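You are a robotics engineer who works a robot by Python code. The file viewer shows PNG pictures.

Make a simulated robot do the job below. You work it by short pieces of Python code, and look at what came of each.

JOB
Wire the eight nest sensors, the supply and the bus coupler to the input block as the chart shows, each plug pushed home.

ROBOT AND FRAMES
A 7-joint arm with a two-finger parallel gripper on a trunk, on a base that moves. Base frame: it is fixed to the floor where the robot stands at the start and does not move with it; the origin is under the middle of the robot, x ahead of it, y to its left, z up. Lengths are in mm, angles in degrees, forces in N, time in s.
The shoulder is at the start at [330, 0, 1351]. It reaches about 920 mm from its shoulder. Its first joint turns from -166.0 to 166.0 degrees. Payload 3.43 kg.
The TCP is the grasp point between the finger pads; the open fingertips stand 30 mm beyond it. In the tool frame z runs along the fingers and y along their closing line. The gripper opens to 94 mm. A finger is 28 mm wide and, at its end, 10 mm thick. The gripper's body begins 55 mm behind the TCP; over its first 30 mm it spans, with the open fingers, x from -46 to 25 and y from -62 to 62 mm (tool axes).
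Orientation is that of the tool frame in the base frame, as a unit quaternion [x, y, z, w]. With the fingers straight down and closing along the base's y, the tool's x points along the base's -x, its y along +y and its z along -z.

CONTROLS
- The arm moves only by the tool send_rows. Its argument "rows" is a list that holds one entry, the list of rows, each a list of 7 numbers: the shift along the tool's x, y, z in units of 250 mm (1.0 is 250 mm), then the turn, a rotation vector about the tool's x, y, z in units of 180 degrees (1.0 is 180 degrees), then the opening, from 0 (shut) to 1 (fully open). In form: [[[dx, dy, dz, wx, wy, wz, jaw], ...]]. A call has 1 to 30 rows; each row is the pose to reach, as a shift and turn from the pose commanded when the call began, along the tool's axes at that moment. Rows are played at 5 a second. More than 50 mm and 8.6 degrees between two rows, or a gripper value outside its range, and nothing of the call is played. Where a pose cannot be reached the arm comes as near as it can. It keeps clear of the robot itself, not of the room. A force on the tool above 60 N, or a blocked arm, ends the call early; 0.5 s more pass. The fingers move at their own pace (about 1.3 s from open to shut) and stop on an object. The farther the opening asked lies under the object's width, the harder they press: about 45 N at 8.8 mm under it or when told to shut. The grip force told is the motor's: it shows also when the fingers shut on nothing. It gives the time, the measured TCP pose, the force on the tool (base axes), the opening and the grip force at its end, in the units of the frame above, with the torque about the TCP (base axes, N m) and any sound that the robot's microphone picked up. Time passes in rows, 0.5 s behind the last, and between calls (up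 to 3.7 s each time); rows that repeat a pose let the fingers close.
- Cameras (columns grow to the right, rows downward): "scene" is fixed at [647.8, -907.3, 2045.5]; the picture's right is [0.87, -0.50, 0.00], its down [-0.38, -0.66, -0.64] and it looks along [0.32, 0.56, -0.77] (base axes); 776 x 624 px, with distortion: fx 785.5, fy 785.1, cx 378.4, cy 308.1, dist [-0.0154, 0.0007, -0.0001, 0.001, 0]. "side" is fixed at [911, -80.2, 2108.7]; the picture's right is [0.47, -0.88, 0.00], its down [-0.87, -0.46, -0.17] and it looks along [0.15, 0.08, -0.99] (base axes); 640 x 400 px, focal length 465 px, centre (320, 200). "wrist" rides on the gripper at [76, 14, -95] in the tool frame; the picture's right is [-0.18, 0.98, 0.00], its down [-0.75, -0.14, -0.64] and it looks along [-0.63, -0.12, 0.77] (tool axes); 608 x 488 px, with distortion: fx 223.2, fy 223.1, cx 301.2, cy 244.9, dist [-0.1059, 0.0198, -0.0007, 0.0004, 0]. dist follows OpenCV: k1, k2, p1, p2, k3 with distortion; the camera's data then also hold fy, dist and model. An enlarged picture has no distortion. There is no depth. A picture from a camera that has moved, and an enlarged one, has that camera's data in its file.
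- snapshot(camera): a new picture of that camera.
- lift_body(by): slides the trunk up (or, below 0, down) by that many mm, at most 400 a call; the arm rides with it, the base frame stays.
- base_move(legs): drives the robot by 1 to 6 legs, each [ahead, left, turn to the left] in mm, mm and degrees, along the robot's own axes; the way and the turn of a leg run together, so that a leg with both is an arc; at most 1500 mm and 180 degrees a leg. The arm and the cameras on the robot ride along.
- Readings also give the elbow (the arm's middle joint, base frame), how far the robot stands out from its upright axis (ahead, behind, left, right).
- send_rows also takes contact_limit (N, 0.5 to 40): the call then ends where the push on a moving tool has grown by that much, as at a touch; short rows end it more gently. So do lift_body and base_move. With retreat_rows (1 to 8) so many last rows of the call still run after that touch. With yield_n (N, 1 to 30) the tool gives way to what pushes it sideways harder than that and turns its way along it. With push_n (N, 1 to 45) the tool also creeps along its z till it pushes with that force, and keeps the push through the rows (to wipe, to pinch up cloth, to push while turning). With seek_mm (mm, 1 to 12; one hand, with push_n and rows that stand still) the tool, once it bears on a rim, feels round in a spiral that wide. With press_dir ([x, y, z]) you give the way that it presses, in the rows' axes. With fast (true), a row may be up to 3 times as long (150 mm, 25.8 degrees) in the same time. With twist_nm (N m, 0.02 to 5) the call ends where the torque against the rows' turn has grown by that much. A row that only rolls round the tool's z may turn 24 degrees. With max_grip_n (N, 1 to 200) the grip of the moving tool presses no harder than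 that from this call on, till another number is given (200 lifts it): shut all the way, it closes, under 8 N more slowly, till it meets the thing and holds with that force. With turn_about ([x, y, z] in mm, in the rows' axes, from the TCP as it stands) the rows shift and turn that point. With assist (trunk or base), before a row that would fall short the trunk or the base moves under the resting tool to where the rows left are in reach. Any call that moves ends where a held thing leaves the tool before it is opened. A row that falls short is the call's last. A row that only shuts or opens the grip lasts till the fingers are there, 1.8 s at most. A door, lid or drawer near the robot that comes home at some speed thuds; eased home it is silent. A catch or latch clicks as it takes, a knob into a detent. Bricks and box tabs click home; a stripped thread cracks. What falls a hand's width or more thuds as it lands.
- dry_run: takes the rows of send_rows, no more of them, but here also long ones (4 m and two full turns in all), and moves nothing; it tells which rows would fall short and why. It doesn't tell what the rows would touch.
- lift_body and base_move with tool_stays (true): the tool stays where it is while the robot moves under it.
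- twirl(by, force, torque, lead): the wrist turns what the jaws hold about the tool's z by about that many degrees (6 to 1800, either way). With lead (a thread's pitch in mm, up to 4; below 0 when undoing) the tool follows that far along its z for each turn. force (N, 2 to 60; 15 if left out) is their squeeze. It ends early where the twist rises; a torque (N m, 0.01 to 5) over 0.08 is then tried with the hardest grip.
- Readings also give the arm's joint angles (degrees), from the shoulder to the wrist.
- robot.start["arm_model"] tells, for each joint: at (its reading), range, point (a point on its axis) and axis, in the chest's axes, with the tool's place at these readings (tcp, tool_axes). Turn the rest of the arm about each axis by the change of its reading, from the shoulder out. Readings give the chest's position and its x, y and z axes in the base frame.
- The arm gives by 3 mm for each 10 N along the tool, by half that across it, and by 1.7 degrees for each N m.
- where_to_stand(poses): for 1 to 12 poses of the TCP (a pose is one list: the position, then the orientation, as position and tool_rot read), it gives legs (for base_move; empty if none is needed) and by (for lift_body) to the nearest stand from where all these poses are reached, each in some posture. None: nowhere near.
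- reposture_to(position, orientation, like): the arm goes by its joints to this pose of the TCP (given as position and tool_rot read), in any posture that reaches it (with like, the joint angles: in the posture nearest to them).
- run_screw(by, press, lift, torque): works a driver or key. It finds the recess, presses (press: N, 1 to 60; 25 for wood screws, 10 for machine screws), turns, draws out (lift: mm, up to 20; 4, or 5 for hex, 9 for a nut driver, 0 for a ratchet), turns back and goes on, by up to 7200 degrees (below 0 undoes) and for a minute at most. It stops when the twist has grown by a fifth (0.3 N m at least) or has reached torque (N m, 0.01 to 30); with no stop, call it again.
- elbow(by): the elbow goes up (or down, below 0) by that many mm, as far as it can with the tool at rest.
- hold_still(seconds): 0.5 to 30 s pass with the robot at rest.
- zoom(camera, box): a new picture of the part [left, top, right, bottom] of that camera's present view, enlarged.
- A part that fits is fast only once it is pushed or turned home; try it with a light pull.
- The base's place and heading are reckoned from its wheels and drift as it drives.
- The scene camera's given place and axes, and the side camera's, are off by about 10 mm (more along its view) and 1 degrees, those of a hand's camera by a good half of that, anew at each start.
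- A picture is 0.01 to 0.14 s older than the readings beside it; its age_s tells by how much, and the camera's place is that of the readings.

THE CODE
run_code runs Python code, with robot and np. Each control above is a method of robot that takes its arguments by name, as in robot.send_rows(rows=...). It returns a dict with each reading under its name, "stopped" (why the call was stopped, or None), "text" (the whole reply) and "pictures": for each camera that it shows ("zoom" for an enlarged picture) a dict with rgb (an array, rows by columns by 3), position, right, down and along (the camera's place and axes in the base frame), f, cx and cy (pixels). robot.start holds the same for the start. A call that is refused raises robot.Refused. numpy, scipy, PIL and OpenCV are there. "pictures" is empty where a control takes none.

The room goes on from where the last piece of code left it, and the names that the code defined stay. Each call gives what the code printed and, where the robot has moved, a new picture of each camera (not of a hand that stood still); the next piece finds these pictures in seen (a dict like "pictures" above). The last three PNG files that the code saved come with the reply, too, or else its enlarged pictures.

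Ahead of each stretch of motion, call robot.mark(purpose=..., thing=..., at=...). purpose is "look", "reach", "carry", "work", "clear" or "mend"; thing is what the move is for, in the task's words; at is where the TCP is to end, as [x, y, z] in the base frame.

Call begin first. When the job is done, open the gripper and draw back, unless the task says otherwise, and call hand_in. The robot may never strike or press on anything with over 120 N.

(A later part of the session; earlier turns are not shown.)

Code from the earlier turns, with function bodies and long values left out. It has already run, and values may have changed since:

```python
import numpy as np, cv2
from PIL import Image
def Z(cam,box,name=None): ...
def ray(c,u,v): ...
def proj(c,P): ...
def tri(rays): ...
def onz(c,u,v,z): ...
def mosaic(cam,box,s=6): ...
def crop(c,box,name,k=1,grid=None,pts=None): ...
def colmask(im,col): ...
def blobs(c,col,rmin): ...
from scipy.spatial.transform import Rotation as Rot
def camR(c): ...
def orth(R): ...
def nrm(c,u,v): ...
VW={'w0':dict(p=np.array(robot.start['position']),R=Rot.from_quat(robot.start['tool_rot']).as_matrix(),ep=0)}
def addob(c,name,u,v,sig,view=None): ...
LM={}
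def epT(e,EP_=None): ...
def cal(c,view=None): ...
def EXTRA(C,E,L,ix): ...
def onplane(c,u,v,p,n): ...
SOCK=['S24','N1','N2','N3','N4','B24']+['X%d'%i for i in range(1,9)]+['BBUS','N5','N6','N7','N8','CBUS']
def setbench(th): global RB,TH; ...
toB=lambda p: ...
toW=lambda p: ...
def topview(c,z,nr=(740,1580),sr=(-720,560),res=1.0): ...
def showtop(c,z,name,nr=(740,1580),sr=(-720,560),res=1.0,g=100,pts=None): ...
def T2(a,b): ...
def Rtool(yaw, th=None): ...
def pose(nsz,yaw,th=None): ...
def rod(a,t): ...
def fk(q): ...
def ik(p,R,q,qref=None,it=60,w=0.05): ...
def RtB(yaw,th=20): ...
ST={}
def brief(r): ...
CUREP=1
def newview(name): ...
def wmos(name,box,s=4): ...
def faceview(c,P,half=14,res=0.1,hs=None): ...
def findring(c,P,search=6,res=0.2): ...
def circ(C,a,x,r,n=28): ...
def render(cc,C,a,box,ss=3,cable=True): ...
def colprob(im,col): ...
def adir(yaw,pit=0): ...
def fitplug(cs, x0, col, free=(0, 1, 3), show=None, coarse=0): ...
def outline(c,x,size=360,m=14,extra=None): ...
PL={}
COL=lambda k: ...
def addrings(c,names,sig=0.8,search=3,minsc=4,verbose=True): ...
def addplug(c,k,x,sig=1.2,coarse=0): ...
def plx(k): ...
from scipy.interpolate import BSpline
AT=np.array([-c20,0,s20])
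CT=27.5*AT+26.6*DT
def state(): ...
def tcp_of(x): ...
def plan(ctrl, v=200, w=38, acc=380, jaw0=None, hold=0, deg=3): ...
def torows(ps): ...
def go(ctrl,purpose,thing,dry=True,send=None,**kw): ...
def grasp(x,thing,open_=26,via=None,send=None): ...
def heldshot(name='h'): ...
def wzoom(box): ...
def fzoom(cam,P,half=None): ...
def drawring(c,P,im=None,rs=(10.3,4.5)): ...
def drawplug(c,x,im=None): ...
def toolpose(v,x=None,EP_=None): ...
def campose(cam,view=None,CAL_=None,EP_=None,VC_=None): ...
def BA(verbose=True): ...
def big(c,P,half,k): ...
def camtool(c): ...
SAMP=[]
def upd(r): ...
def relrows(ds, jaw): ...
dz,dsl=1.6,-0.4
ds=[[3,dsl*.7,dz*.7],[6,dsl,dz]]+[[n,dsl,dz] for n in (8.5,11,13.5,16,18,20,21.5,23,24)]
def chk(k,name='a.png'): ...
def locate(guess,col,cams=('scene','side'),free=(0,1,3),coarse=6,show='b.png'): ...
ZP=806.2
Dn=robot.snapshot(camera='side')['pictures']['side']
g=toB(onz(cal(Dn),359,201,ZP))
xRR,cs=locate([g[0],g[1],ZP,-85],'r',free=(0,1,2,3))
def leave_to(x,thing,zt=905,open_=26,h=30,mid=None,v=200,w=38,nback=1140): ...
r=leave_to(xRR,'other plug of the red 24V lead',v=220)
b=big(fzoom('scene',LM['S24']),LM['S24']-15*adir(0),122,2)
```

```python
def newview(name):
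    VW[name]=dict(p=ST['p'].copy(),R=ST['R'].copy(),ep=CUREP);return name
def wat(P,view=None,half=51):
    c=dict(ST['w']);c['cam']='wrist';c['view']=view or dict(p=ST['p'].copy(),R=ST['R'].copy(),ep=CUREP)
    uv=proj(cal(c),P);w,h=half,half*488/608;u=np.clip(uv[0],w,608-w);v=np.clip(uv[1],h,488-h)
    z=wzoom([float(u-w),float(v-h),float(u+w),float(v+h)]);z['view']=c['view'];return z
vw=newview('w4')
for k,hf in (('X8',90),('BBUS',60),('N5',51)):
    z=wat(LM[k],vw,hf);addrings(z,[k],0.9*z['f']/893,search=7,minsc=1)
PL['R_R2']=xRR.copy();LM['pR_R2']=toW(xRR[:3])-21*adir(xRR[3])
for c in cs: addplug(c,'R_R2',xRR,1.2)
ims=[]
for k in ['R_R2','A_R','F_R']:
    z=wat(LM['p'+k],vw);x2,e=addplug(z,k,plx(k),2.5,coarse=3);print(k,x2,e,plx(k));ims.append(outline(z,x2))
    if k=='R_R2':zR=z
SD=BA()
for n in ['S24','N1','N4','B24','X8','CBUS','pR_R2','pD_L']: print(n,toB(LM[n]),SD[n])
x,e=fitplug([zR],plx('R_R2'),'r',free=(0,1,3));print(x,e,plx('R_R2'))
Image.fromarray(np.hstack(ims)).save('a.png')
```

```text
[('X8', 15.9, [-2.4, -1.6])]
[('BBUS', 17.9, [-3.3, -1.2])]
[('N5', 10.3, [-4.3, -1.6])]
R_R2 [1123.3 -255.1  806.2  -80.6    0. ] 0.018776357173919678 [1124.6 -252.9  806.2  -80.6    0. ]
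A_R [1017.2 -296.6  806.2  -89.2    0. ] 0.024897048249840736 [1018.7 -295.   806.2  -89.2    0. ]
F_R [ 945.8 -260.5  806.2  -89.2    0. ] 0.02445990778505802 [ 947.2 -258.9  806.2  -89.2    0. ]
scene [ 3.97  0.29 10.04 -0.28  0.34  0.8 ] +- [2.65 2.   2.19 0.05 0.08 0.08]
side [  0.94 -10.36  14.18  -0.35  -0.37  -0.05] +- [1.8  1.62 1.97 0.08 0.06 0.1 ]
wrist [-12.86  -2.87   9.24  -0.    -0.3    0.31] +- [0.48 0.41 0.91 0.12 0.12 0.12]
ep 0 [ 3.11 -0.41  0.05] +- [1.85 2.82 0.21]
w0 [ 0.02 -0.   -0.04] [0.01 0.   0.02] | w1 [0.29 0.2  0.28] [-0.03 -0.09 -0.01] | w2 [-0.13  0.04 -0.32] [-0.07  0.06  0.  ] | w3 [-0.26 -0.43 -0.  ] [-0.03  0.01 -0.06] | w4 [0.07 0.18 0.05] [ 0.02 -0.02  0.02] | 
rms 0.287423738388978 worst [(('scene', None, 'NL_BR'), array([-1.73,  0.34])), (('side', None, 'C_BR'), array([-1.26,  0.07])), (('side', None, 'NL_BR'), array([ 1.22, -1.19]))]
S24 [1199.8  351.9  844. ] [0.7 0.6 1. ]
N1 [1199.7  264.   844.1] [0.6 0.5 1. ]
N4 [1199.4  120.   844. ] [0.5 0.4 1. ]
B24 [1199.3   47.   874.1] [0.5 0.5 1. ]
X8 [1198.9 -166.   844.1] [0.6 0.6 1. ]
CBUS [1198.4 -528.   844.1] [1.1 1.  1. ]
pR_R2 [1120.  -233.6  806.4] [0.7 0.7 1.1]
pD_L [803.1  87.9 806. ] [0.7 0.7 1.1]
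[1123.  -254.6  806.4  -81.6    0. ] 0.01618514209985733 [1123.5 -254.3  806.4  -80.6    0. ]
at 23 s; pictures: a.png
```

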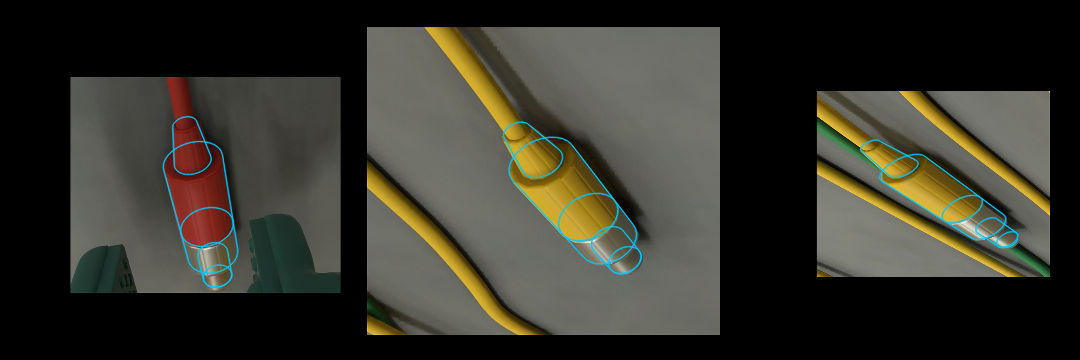

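```python
CMD={'p':ST['p'].copy(),'R':ST['R'].copy()}
def xof(p,Rw):
    R=RB.T@Rw;a=R@AT;y=R[:,1]
    yaw=np.degrees(np.arctan2(-y[0],y[1]));h=np.array([np.cos(np.radians(yaw)),np.sin(np.radians(yaw)),0])
    return np.r_[toB(p+Rw@CT),yaw,np.degrees(np.arctan2(a[2],a@h)),ST['r']['width']]
state=lambda:xof(ST['p'],ST['R'])
cstate=lambda:xof(CMD['p'],CMD['R'])
def plan(ctrl,v=200,w=38,acc=380,jaw0=None,hold=0,deg=3,start=None):
    p_,R_=start or (CMD['p'],CMD['R']);x0=xof(p_,R_)
    if jaw0 is not None:x0[5]=jaw0
    X=np.array([x0]+[list(c) for c in ctrl],float);k=min(deg,len(X)-1)
    kn=np.r_[np.zeros(k),np.linspace(0,1,len(X)-k+1),np.ones(k)];u=np.linspace(0,1,400);D=BSpline(kn,X,k)(u)
    P=np.array([tcp_of(d)[0] for d in D]);dP=np.diff(P,axis=0);ds=np.linalg.norm(dP,axis=1);da=np.hypot(np.diff(D[:,3]),np.diff(D[:,4]))
    dl=np.maximum(np.hypot(ds,da*v/w*0.7),da*v/w)+1e-6
    T_=dP/dl[:,None];cur=np.r_[0,np.linalg.norm(np.diff(T_,axis=0),axis=1)/dl[1:],0]
    sp=np.minimum(v,np.sqrt(acc*1.3/(cur+1e-9)));sp[0]=sp[-1]=0
    for i in range(1,400):sp[i]=min(sp[i],np.sqrt(sp[i-1]**2+2*acc*dl[i-1]))
    for i in range(398,-1,-1):sp[i]=min(sp[i],np.sqrt(sp[i+1]**2+2*acc*0.7*dl[i]))
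    t=np.r_[0,np.cumsum(2*dl/(sp[1:]+sp[:-1]+1e-9))];N=max(1,int(np.ceil(t[-1]*5)))
    ui=np.interp(np.linspace(0,t[-1],N+1)[1:],t,u);Y=BSpline(kn,X,k)(ui)
    res0=Rot.from_matrix(Rtool(x0[3],20+x0[4]).T@R_).as_rotvec();out=[]
    for i,y in enumerate(Y):
        R=Rtool(y[3],20+y[4])@Rot.from_rotvec(res0*(1-(i+1)/N)).as_matrix();out.append((toW(y[:3])-R@CT,R,y[5]))
    return out+[out[-1]]*hold,Y
def torows(ps):
    return [[float(v) for v in np.r_[CMD['R'].T@(p-CMD['p'])/250,Rot.from_matrix(CMD['R'].T@R).as_rotvec()/np.pi,np.clip(j/94,0,1)]] for p,R,j in ps]
def play(ps,purpose,thing,free=True,dry=True,quiet=False,**kw):
    rows=torows(ps)
    if len(rows)>30: raise Exception('too many rows %d'%len(rows))
    if dry:
        d=robot.dry_run(rows=[rows])
        if 'every row is in reach' not in d['text']: raise Exception(d['text'])
    robot.mark(purpose=purpose,thing=thing,at=[round(float(x),1) for x in ps[-1][0]])
    r=upd(robot.send_rows(rows=[rows],**kw));aim=xof(*ps[-1][:2])
    if r['stopped']: CMD.update(p=ST['p'].copy(),R=ST['R'].copy())
    else:
        a=0.6 if free else 0
        CMD.update(p=(1-a)*ps[-1][0]+a*ST['p'],R=orth((1-a)*ps[-1][1]+a*ST['R']))
    ex={k:v for k,v in r.items() if k not in('stopped','text','time_s','position','tool_rot','force','ft_torque','width','finger_force','joint angles','elbow','trunk travel left (down, up)','robot x, y, heading','stands out','chest position','chest axes','pictures','mean force',"joints allow a turn about the tool's z of")}
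    print(purpose,len(rows),'rows t',r['time_s'],'stop',r['stopped'],'F',toB(r.get('mean force',r['force'])),'ff',r['finger_force'],'q',np.round(r['joint angles']).astype(int),'elb',toB(r['elbow']).astype(int),ex or '','\n   at',state(),'err',(state()-aim)[:5])
    return r
def go(ctrl,purpose,thing,send=None,**kw):
    ps,Y=plan(ctrl,**kw);return play(ps,purpose,thing,**(send or {}))
def grasp(x,thing,open_=26):
    s=cstate();ctrl=[[x[0],x[1],x[2]+0.55*(s[2]-x[2]),x[3],x[4],open_],[x[0],x[1],x[2],x[3],x[4],open_]]
    ps,Y=plan(ctrl,v=120,acc=200,hold=1,jaw0=open_);ps.append((ps[-1][0],ps[-1][1],0))
    r=play(ps,'reach',thing,free=False);GR['z']=state()[2]-x[2];return r
GR={}
def carry(k,thing,via,dz=0.3,v=160,w=36,acc=300):
    b=toB(LM[k]);ctrl=[list(c)+[0]*(6-len(c)) for c in via]+[[b[0]-45,b[1],b[2]+dz,0,0,0],[b[0]-20,b[1],b[2]+dz,0,0,0]]
    return go(ctrl,'carry',thing,jaw0=0,v=v,w=w,acc=acc,hold=1)
def leave_to(x,thing,zt=905,open_=26,h=30,mid=None,v=220,w=38,nback=1140):
    s=cstate();yw0=s[3]
    ctrl=[[s[0]-5,s[1],s[2]+22,yw0,0,27],[nback,s[1],max(zt,s[2]+50),yw0,0,27]]
    ctrl+=mid if mid is not None else [[min(nback,(nback+x[0])/2),(s[1]+x[1])/2,max(zt,s[2]+40),(yw0+x[3])/2,0,open_]]
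    ctrl+=[[x[0],x[1],zt,x[3],x[4],open_],[x[0],x[1],x[2]+h,x[3],x[4],open_]]
    ps,Y=plan(ctrl,v=v,w=w,jaw0=27);return play([(CMD['p'],CMD['R'],27)]+ps,'reach',thing)
x=np.array([1123.2,-254.4,806.2,-81,0])
r=grasp(x,'other plug of the red 24V lead')
assert 12<r['width']<15
Hg=wzoom([255,170,357,252])
r=carry('B24','red lead plug to the input block 24V socket',[[x[0]-2,x[1],860,-78],[1100,-200,915,-30],[1100,-40,910,0],[1125,47,878,0]])
H2=wzoom([255,170,357,252]);cb=big(fzoom('scene',LM['B24']),LM['B24']-20*adir(0),122,2)
Image.fromarray(np.hstack([Hg['rgb'][:,150:450],drawplug(H2,state(),drawring(H2,LM['B24']))[:,150:450],drawplug(cb,state(),drawring(cb,LM['B24']))[:486]])).save('a.png')
```

```text
reach 7 rows t 25.4 stop None F [ 0.2  0.4 -0.3] ff 44.6 q [-48  54 108  89 -64 -58  34] elb [ 938  112 1121]  
   at [1123.1 -254.3  807.1  -80.9    0.2   13.4] err [-0.1  0.1  0.9  0.1  0.2]
carry 21 rows t 29.7 stop None F [ 0.3  0.2 -0.5] ff 44.8 q [-82  56 101 102 -46 -70 -26] elb [ 795  213 1136]  
   at [1179.4   46.3  874.7    0.    -0.1   13.3] err [ 0.1 -0.6  0.3  0.  -0.1]
at 30 s; pictures: scene, wrist, side, a.png
```

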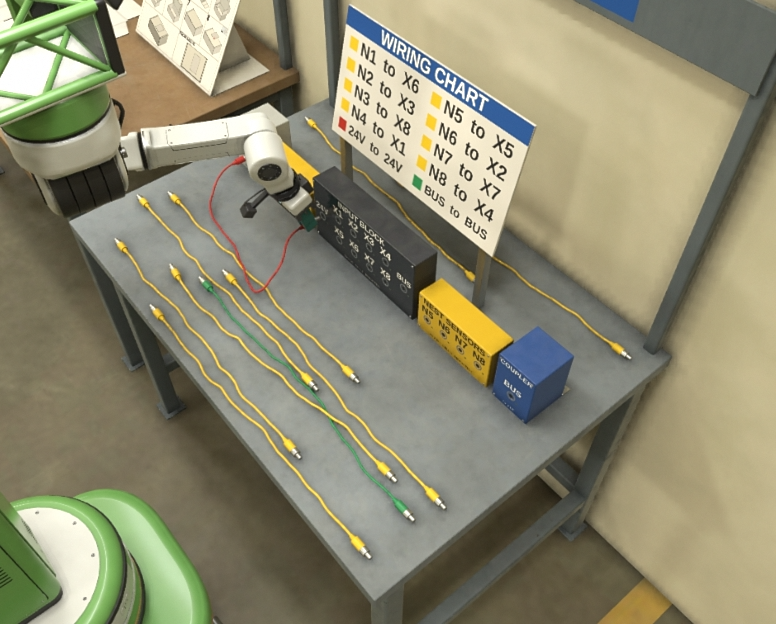

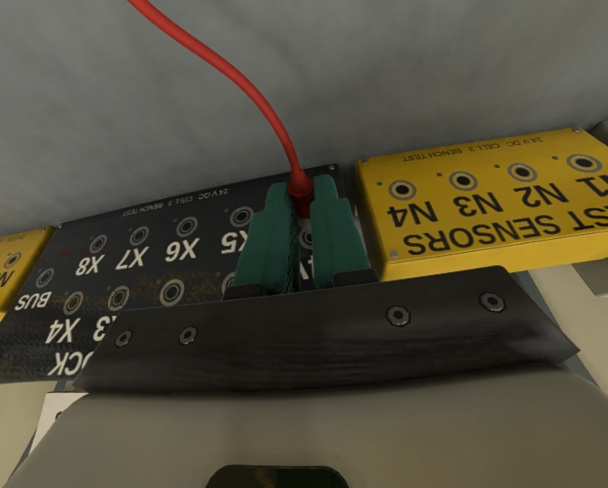

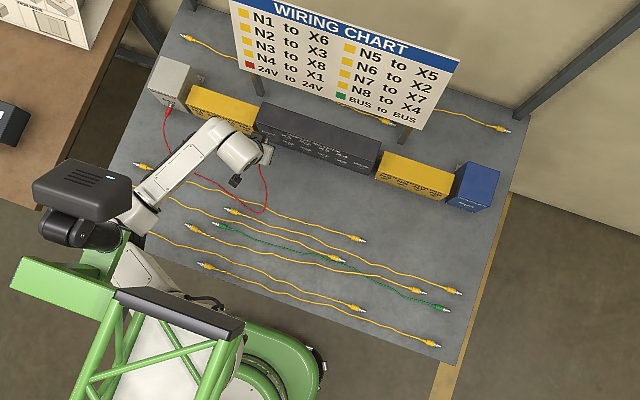

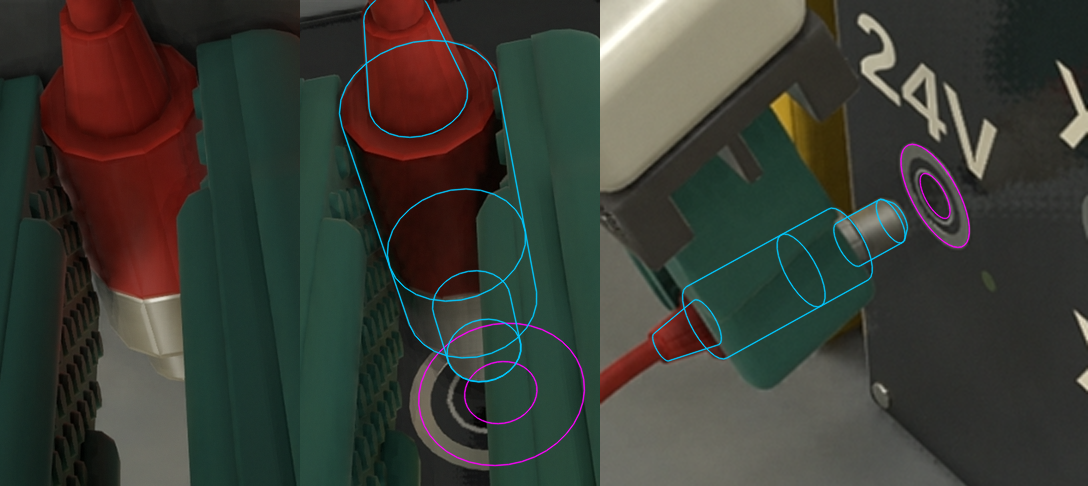

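```python
def ringoff(k,used=()):
    # offset (s,z) of the true sockets near k as the wrist camera sees them from here
    cand=sorted([q for q in SOCK if q!=k and q not in USED],key=lambda q:np.linalg.norm(LM[q]-LM[k]))
    c=dict(ST['w']);c['cam']='wrist';c['view']=dict(p=ST['p'].copy(),R=ST['R'].copy(),ep=CUREP);out=[]
    for q in cand:
        u,v=proj(cal(c),LM[q])
        if 212<u<372 or v>300-0.1*(u-150) or u<20 or u>590: continue
        if np.linalg.norm(LM[q]-LM[k])>200 or len(out)>=2: break
        z=wat(LM[q]);uv,s,d=findring(z,LM[q],4)
        if uv is not None and s>3: out.append((q,round(float(s),1),d))
    return out
USED={'S24'}
def insert(k,thing,ds=0,dz=0,over=5.0,pull=7.6,dn=0):
    b=toB(LM[k])+[dn,ds,dz];m=state();c=cstate();e=b-m[:3];R=CMD['R'];p=CMD['p']
    ps=[(p+toW([3,e[1]*.7,e[2]*.7]),R,0)]
    ns=[6.5,9.5,12,14.5,17,19,21,22.5,24,25];ns=6.5+(np.array(ns)-6.5)*(e[0]+over-6.5)/18.5
    ps+=[(p+toW([n,e[1],e[2]]),R,0) for n in ns]
    r=play(ps,'work',thing,free=False,dry=False,contact_limit=25)
    ok='snap' in str(r.get('heard','')) and not r['stopped']
    if not ok: print('NO SNAP',r['text']);return False
    p=CMD['p'];n0=state()[0]
    r=play([(p+toW([-n,0,0]),R,0) for n in (3.2,6,pull,pull,pull)],'work','light pull on '+thing.split(' into ')[0],free=False,dry=False)
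    print('   gave',round(n0-state()[0],1),'short of face',round(b[0]-state()[0],1));USED.add(k);return True
print(ringoff('B24'))
ok=insert('B24','red lead plug into the input block 24V socket',ds=-0.9,dz=0.9)
_=chk('B24')
def overview(name='b.png',nr=(760,1260),sr=(-660,490),pts=None,res=1.0):
    ims=[]
    for cam,box in (('side',[70,60,530,370]),('scene',[60,130,570,600])):
        z=robot.zoom(camera=cam,box=box)['pictures']['zoom'];z['cam']=cam;OV[cam]=z
        ims.append(showtop(z,ZP-3,None,nr=nr,sr=sr,res=res,pts=pts))
    Image.fromarray(np.vstack(ims)).save(name)
OV={}
overview()
```

```text
[('N4', 12.7, array([-1.4,  0.4])), ('X6', 16.8, array([-0.5,  0.6]))]
work 11 rows t 32.3 stop None F [-15.8   0.6   2. ] ff 45.2 q [-78  56  98  98 -47 -71 -25] elb [ 816  208 1137] {'heard': 'snap'} 
   at [1198.5   45.6  874.9   -0.    -0.8   13.3] err [-5.7 -0.8  0.  -0.  -0.7]
work 5 rows t 33.5 stop None F [ 3.4 -0.  -0.5] ff 45.1 q [-79  56  99  99 -46 -70 -25] elb [ 811  209 1135]  
   at [1198.1   46.7  875.1   -0.     0.2   13.3] err [ 1.4  0.4  0.1 -0.1  0.3]
   gave 0.4 short of face 1.2
at 34 s; pictures: scene, wrist, side, a.png, b.png
```

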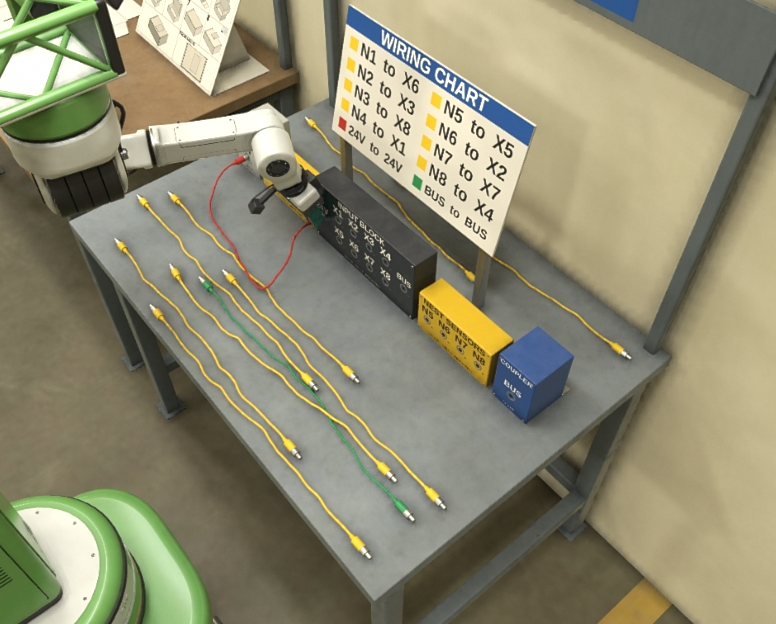

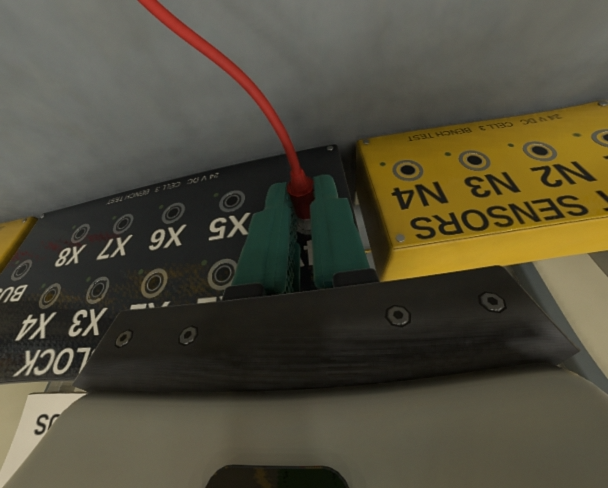

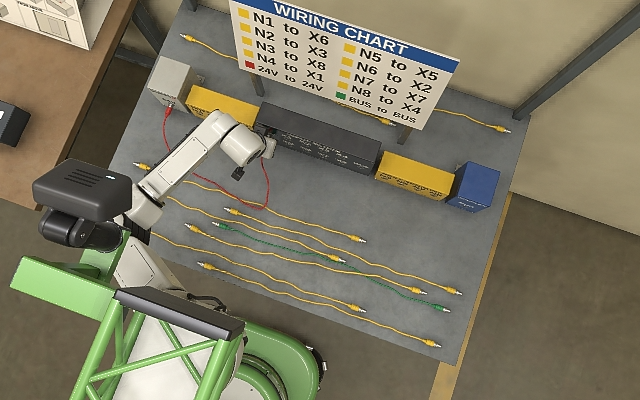

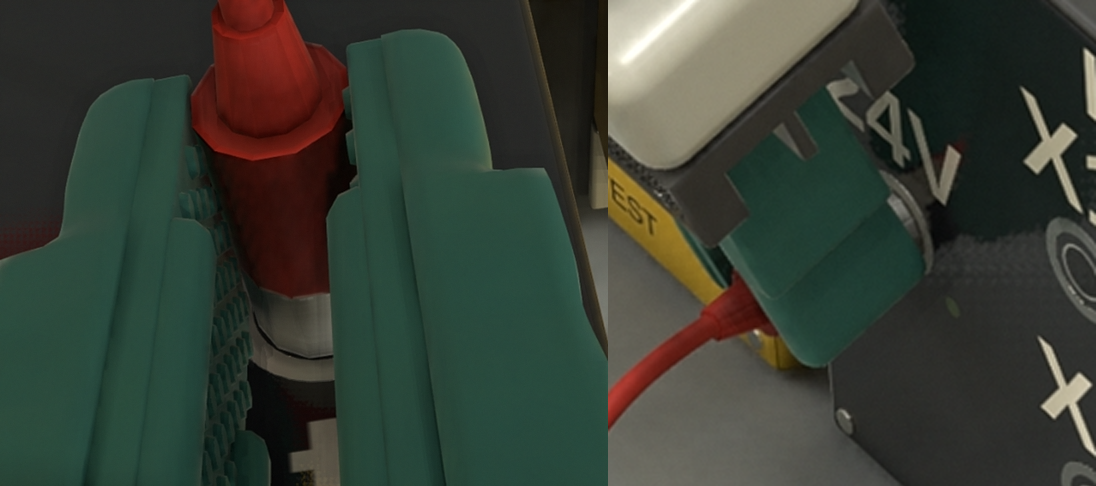

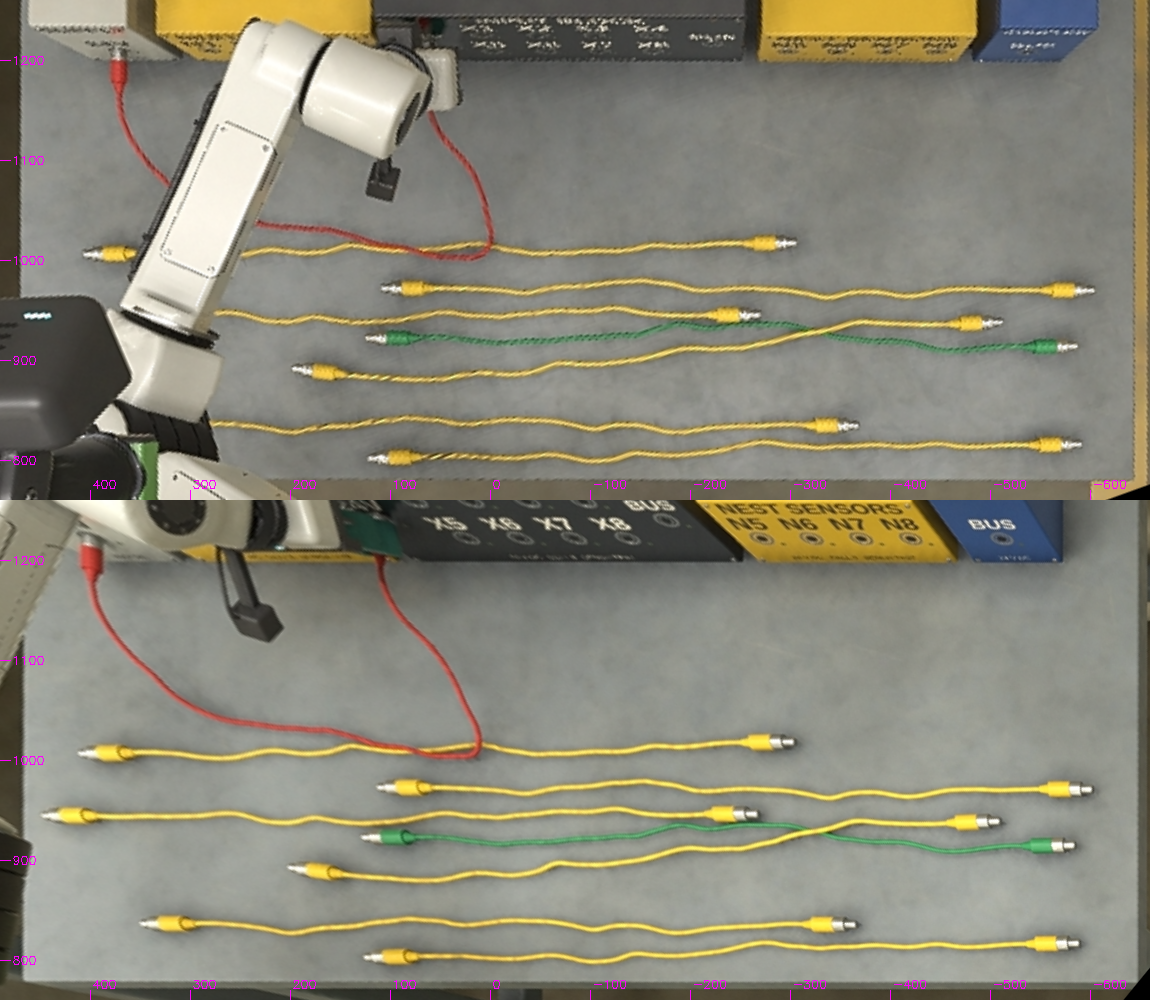

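```python
IM={}
def refine(x,col,free=(0,1,3),coarse=3):
    z=wat(toW(x[:3])-20*adir(x[3]));x2,e=fitplug([z],x,col,free=free,coarse=coarse);IM['pre']=outline(z,x2,size=486,m=14)[:,90:400]
    print('refined',x2,'moved',(x2-np.array(list(x)+[0]*(5-len(x))))[:4],'cost',round(e,4));return x2,e
def pick(x,col,thing,open_=26,tol=4,emax=0.05):
    x2,e=refine(x,col)
    if e>emax or np.abs(x2[:2]-x[:2]).max()>tol or abs(x2[3]-x[3])>6:
        Image.fromarray(IM['pre']).save('a.png');raise Exception('check the fit')
    x2[3]=(x2[3]+x[3])/2;a=toB(adir(x2[3]));x2[:3]-=0.7*a;x2[2]-=0.2
    r=grasp(x2,thing,open_)
    if not 12<r['width']<15: raise Exception('grip width %s'%r['width'])
    return x2
def aimview(k,name='a.png'):
    H2=wzoom([255,170,357,252]);cb=big(fzoom('scene',LM[k]),LM[k]-20*adir(0),122,2)
    ims=[drawplug(H2,state(),drawring(H2,LM[k]))[:,170:430],drawplug(cb,state(),drawring(cb,LM[k]))[:486]]
    if 'pre' in IM: ims=[IM.pop('pre')]+ims
    Image.fromarray(np.hstack(ims)).save(name);o=ringoff(k);print('rings',o,'grasp dz',round(GR['z'],1));return o
x=plx('A_L');x[2]=ZP;print(x)
r=leave_to(x,'left plug of the yellow lead for N1 to X6',zt=915)
x=pick(x,'y','left plug of the yellow lead for N1 to X6')
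r=carry('N1','yellow lead plug to N1',[[x[0],x[1],860,x[3]],[1050,330,885,55],[1100,266,862,3]],dz=0.8)
o=aimview('N1')
```

```text
[1005.7  392.7  806.2   91.5    0. ]
reach 19 rows t 38.6 stop None F [-0.2 -0.4  0. ] ff 0.0 q [-103   49   85   82  -30  -81  -71] elb [ 689  200 1108]  
   at [1004.3  392.9  836.2   91.4   -0.    26.4] err [-1.4  0.2 -0.  -0.1 -0. ]
refined [1004.6  392.8  806.2   91.7    0. ] moved [-1.1  0.1  0.   0.2] cost 0.0161
reach 7 rows t 40.6 stop None F [-0.6 -0.4  1.3] ff 45.0 q [-102   47   85   78  -28  -78  -71] elb [ 697  195 1101]  
   at [1005.1  392.5  806.2   91.9   -0.    13.5] err [ 0.4  0.5  0.2  0.3 -0. ]
carry 19 rows t 44.7 stop None F [ 0.4 -0.3  0. ] ff 45.3 q [-88  59  95  72 -66 -57  13] elb [ 766  227 1154]  
   at [1179.9  264.   845.4    0.3    0.2   13.5] err [0.2 0.1 0.6 0.3 0.2]
rings [('N3', 12.5, array([ 0.2, -0.5])), ('N4', 12.5, array([ 0.5, -0.6]))] grasp dz 0.2
at 45 s; pictures: scene, wrist, side, a.png
```

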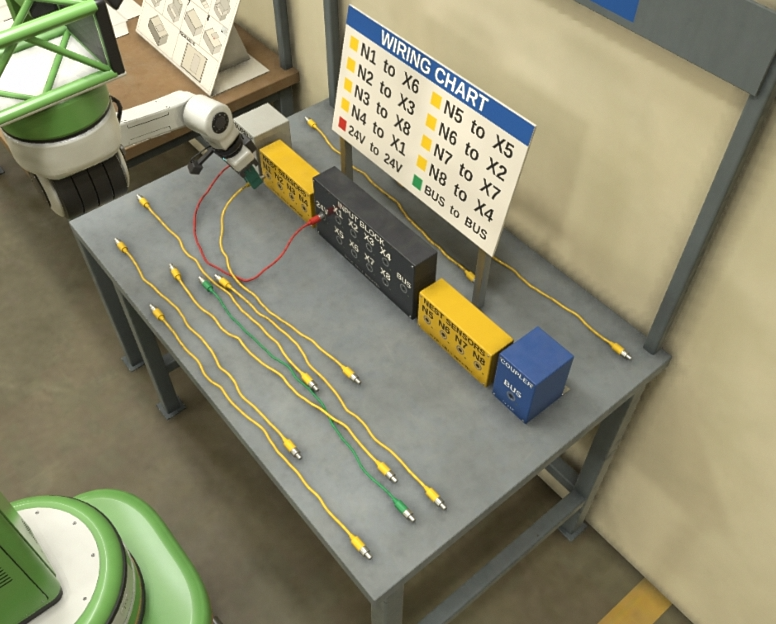

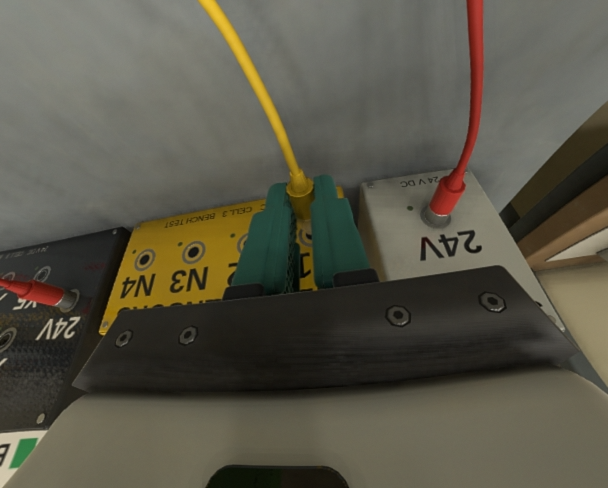

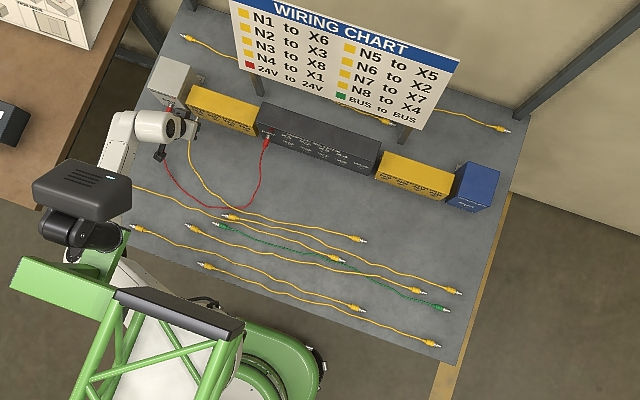

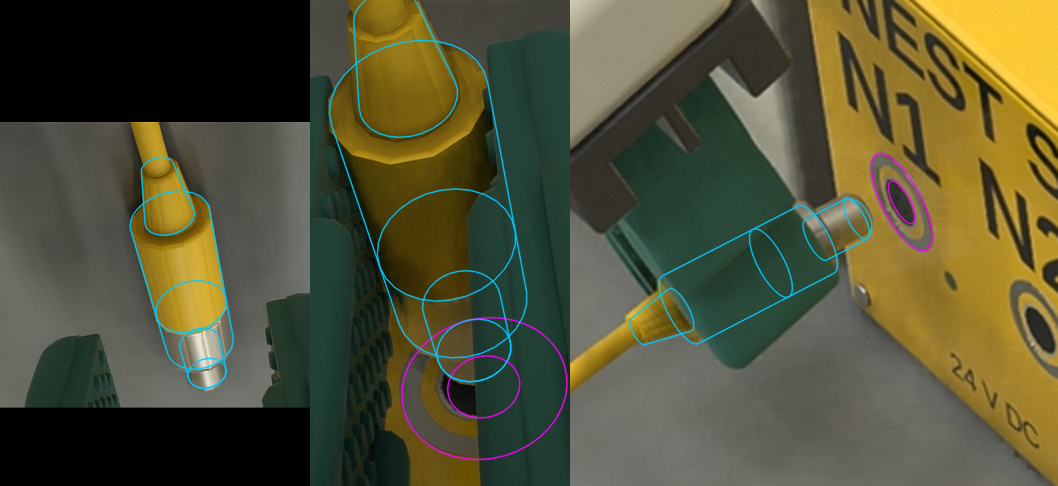

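```python
ok=insert('N1','yellow lead plug into N1',ds=0.0,dz=0.3)
overview()
xA,cs=locate(plx('A_R'),'y',free=(0,1,2,3),show=None)
xF,cs=locate(plx('F_L'),'y',free=(0,1,2,3),show='a.png')
```

```text
work 11 rows t 47.1 stop None F [-16.5  -3.4   3.3] ff 44.8 q [-84  59  93  67 -67 -57  14] elb [ 790  228 1155] {'heard': 'snap'} 
   at [1199.5  263.6  843.8    0.1   -0.5   13.4] err [-5.1 -0.3 -0.3 -0.1 -0.6]
work 5 rows t 48.2 stop None F [ 5.4 -1.  -0.5] ff 45.1 q [-85  58  93  68 -66 -56  14] elb [ 786  225 1155]  
   at [1199.6  263.7  844.     0.2    0.6   13.4] err [ 2.6 -0.2 -0.1  0.1  0.5]
   gave -0.1 short of face 0.1
plug [1017.2 -298.1  806.6  -87.     0. ] 0.0127
plug [1017.3   62.3  788.9  185.9    0. ] 0.0951
at 48 s; pictures: scene, wrist, side, b.png, a.png
```

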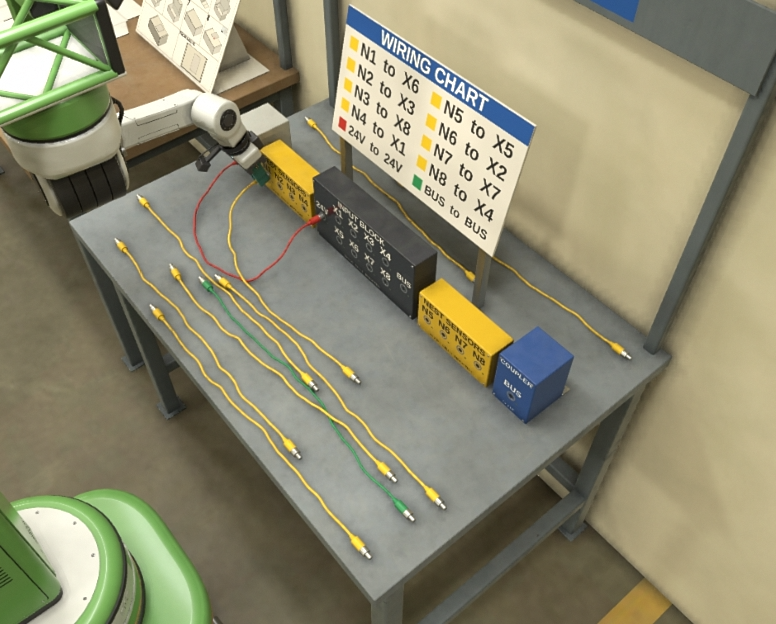

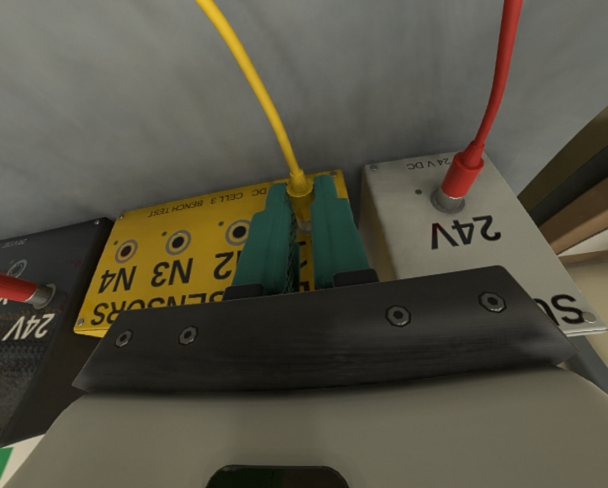

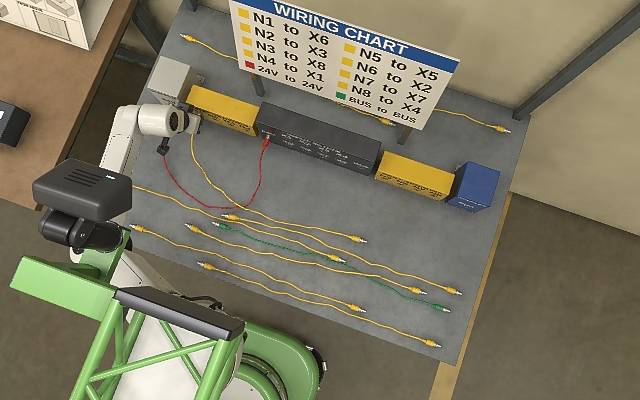

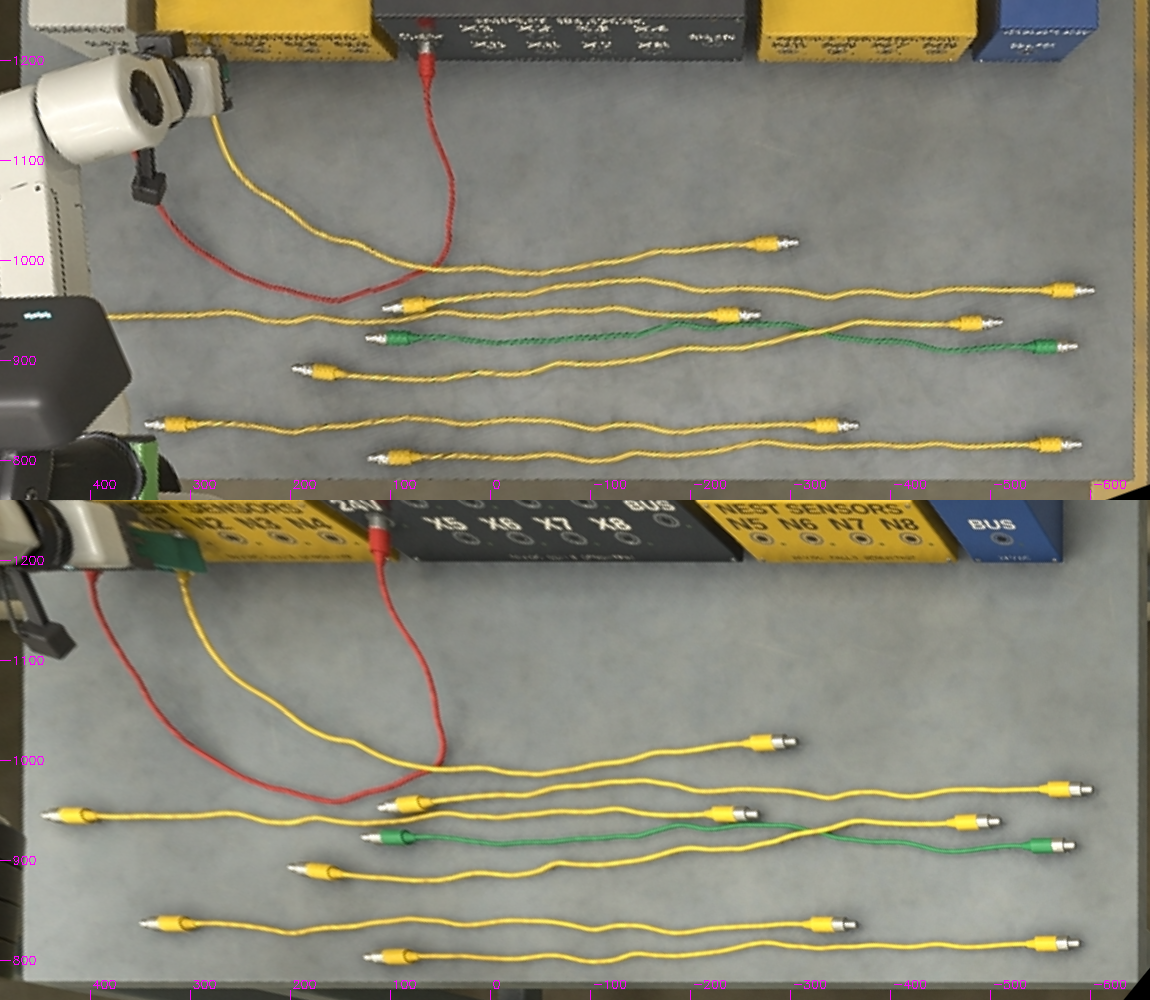

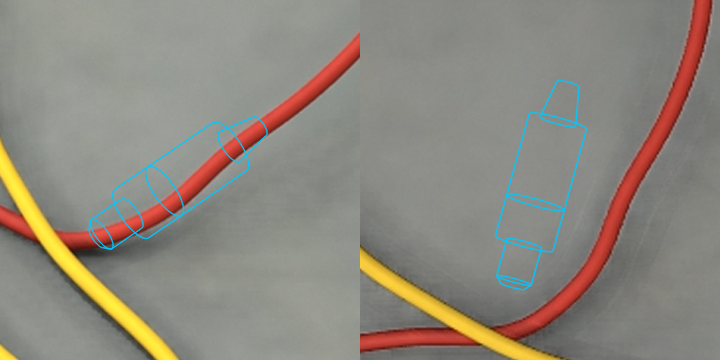

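```python
xF,cs=locate([954,97,ZP,97],'y',free=(0,1,3),coarse=2,show=None)
def localtop(x,name=None,half=70,res=0.25,z=None,cams=('side','scene'),foot=None):
    ims=[];c0=np.array(x[:2])-20*toB(adir(x[3]))[:2]
    for cam in cams:
        c=fzoom(cam,toW([c0[0],c0[1],ZP]))
        im=showtop(c,z or ZP-4,None,nr=(c0[0]-half*.7,c0[0]+half*.7),sr=(c0[1]-half,c0[1]+half),res=res,g=20)
        if foot:
            a=toB(adir(x[3]))[:2];nn=np.array([-a[1],a[0]])
            for sg in(-1,1):
                q=np.array([x[:2]+a*u+nn*sg*v for u,v in((-34,foot/2),(-5,foot/2),(-5,foot/2+10),(-34,foot/2+10))])
                cv2.polylines(im,[np.c_[(c0[1]+half-q[:,1])/res,(c0[0]+half*.7-q[:,0])/res].astype(np.int32)],True,(0,255,255),1)
        ims.append(im)
    im=np.hstack(ims)
    if name:Image.fromarray(im).save(name)
    return im
_=localtop(xF,'a.png',foot=20)
```

```text
plug [952.3  94.9 806.2  97.5   0. ] 0.0282
at 48 s; pictures: a.png
```

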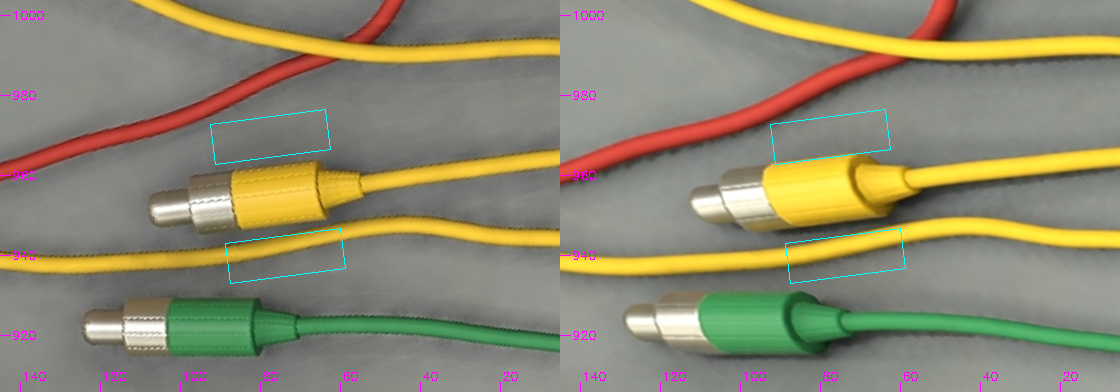

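```python
x=xA.copy();x[2]=ZP
r=leave_to(x,'second plug of the yellow lead for N1 to X6',zt=925,mid=[[1090,0,950,-45,0,26]],nback=1130)
x=pick(x,'y','second plug of the yellow lead for N1 to X6')
r=carry('X6','yellow lead plug to X6',[[x[0],x[1],850,x[3]],[1085,-240,880,-45],[1115,-70,860,-3]],dz=0.5)
o=aimview('X6')
```

```text
reach 22 rows t 53.9 stop None F [-0.4  0.3  0.3] ff 0.1 q [-52  49 112 108 -52 -68  23] elb [ 911  111 1097]  
   at [1016.5 -299.5  837.6  -86.8    0.    26.5] err [-0.7 -1.4  1.4  0.3  0. ]
refined [1016.2 -300.2  806.2  -87.7    0. ] moved [-1.  -2.1  0.  -0.6] cost 0.0158
reach 7 rows t 56.2 stop None F [ 0.8 -0.7  3.6] ff 45.1 q [-53  47 114 104 -51 -64  26] elb [ 902  104 1089]  
   at [1018.7 -297.5  806.1  -87.2    0.2   13.5] err [2.6 2.  0.1 0.2 0.2]
carry 19 rows t 60.2 stop None F [ 1.2 -0.3  0.1] ff 44.8 q [-75  40  96 105 -30 -80 -29] elb [ 809  135 1063]  
   at [1181.6  -60.3  844.2   -0.3    0.    13.5] err [ 2.5  1.6 -0.3 -0.3  0. ]
rings [('X5', 19.8, array([-0.4,  0.3])), ('X8', 19.2, array([1.3, 0.5]))] grasp dz 0.1
at 61 s; pictures: scene, wrist, side, a.png
```

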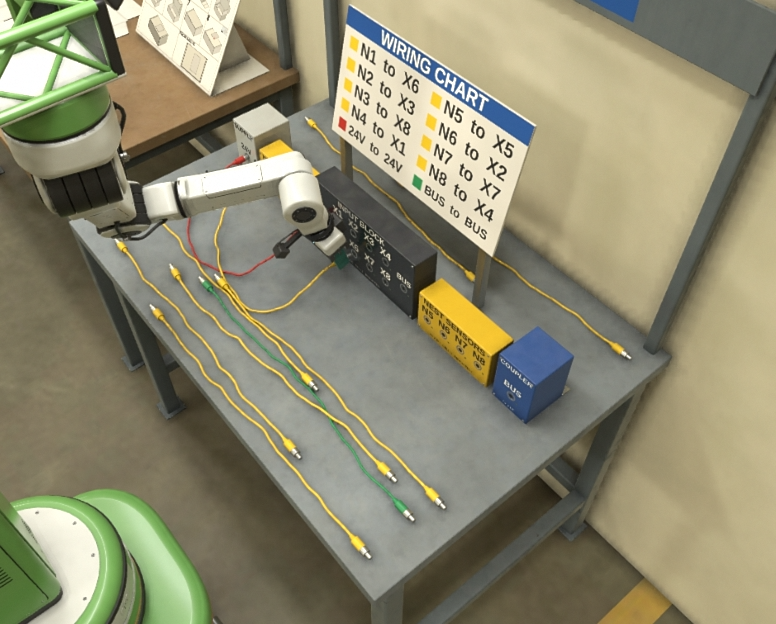

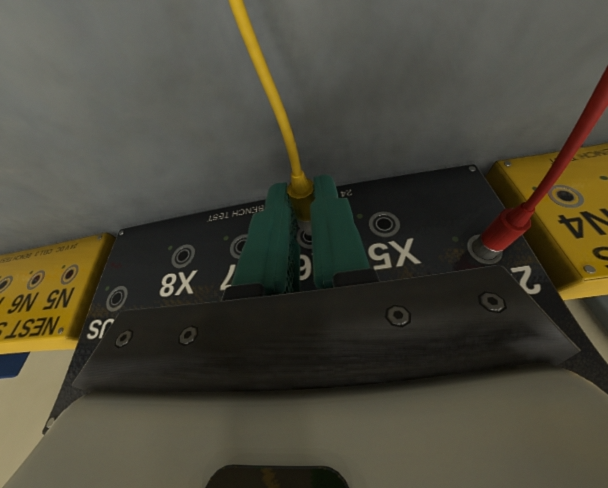

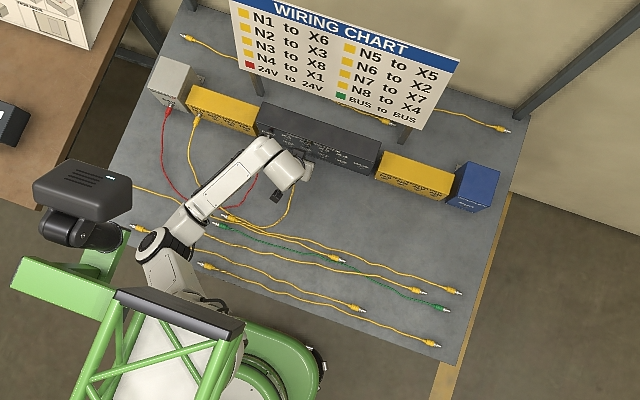

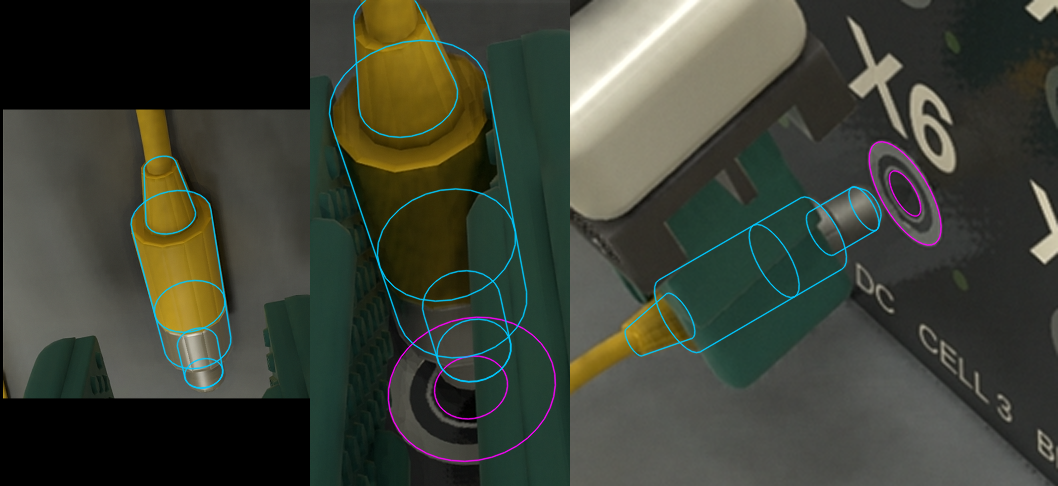

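```python
def ringshift(o):
    c=dict(ST['w']);c['cam']='wrist';c['view']=dict(p=ST['p'].copy(),R=ST['R'].copy(),ep=CUREP);cp=toB(cal(c)['position'])
    A=[np.eye(3)/1.2];b=[np.zeros(3)]
    for q,s,d in o:
        v=toB(LM[q])-cp;A.append(np.array([[-v[1]/v[0],1,0],[-v[2]/v[0],0,1]])/0.3);b.append(d/0.3)
    return np.linalg.lstsq(np.vstack(A),np.concatenate(b),rcond=None)[0]
t=ringshift(o);print(t)
ok=insert('X6','yellow lead plug into X6',ds=t[1],dz=t[2]+0.2,dn=0)
overview()
xFR,cs=locate(plx('B_R'),'y',free=(0,1,3),coarse=2,show='a.png')
print(np.std([toB(a[0]-a[2]) for a in SAMP],axis=0),np.mean([a[1].T@(a[0]-a[2]) for a in SAMP],axis=0))
```

```text
[ 1.4  0.  -0.5]
work 11 rows t 63.1 stop None F [-14.9   3.1   2. ] ff 45.1 q [-71  40  92 101 -31 -80 -28] elb [ 831  125 1063] {'heard': 'snap'} 
   at [1197.4  -62.1  843.3   -0.1   -0.7   13.4] err [-5.7  0.5 -0.7  0.1 -0.7]
work 5 rows t 65.0 stop None F [ 5.1  1.3 -0.2] ff 45.3 q [-72  39  93 102 -30 -79 -28] elb [ 824  127 1060]  
   at [1197.8  -61.9  843.5   -0.1    0.4   13.4] err [ 2.3  0.7 -0.4  0.1  0.4]
   gave -0.4 short of face 1.3
plug [ 970.  -592.7  806.   -89.8    0. ] 0.0084
[1.  0.9 1. ] [-0.2 -0.5 -0.1]
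at 67 s; pictures: scene, wrist, side, b.png, a.png
```

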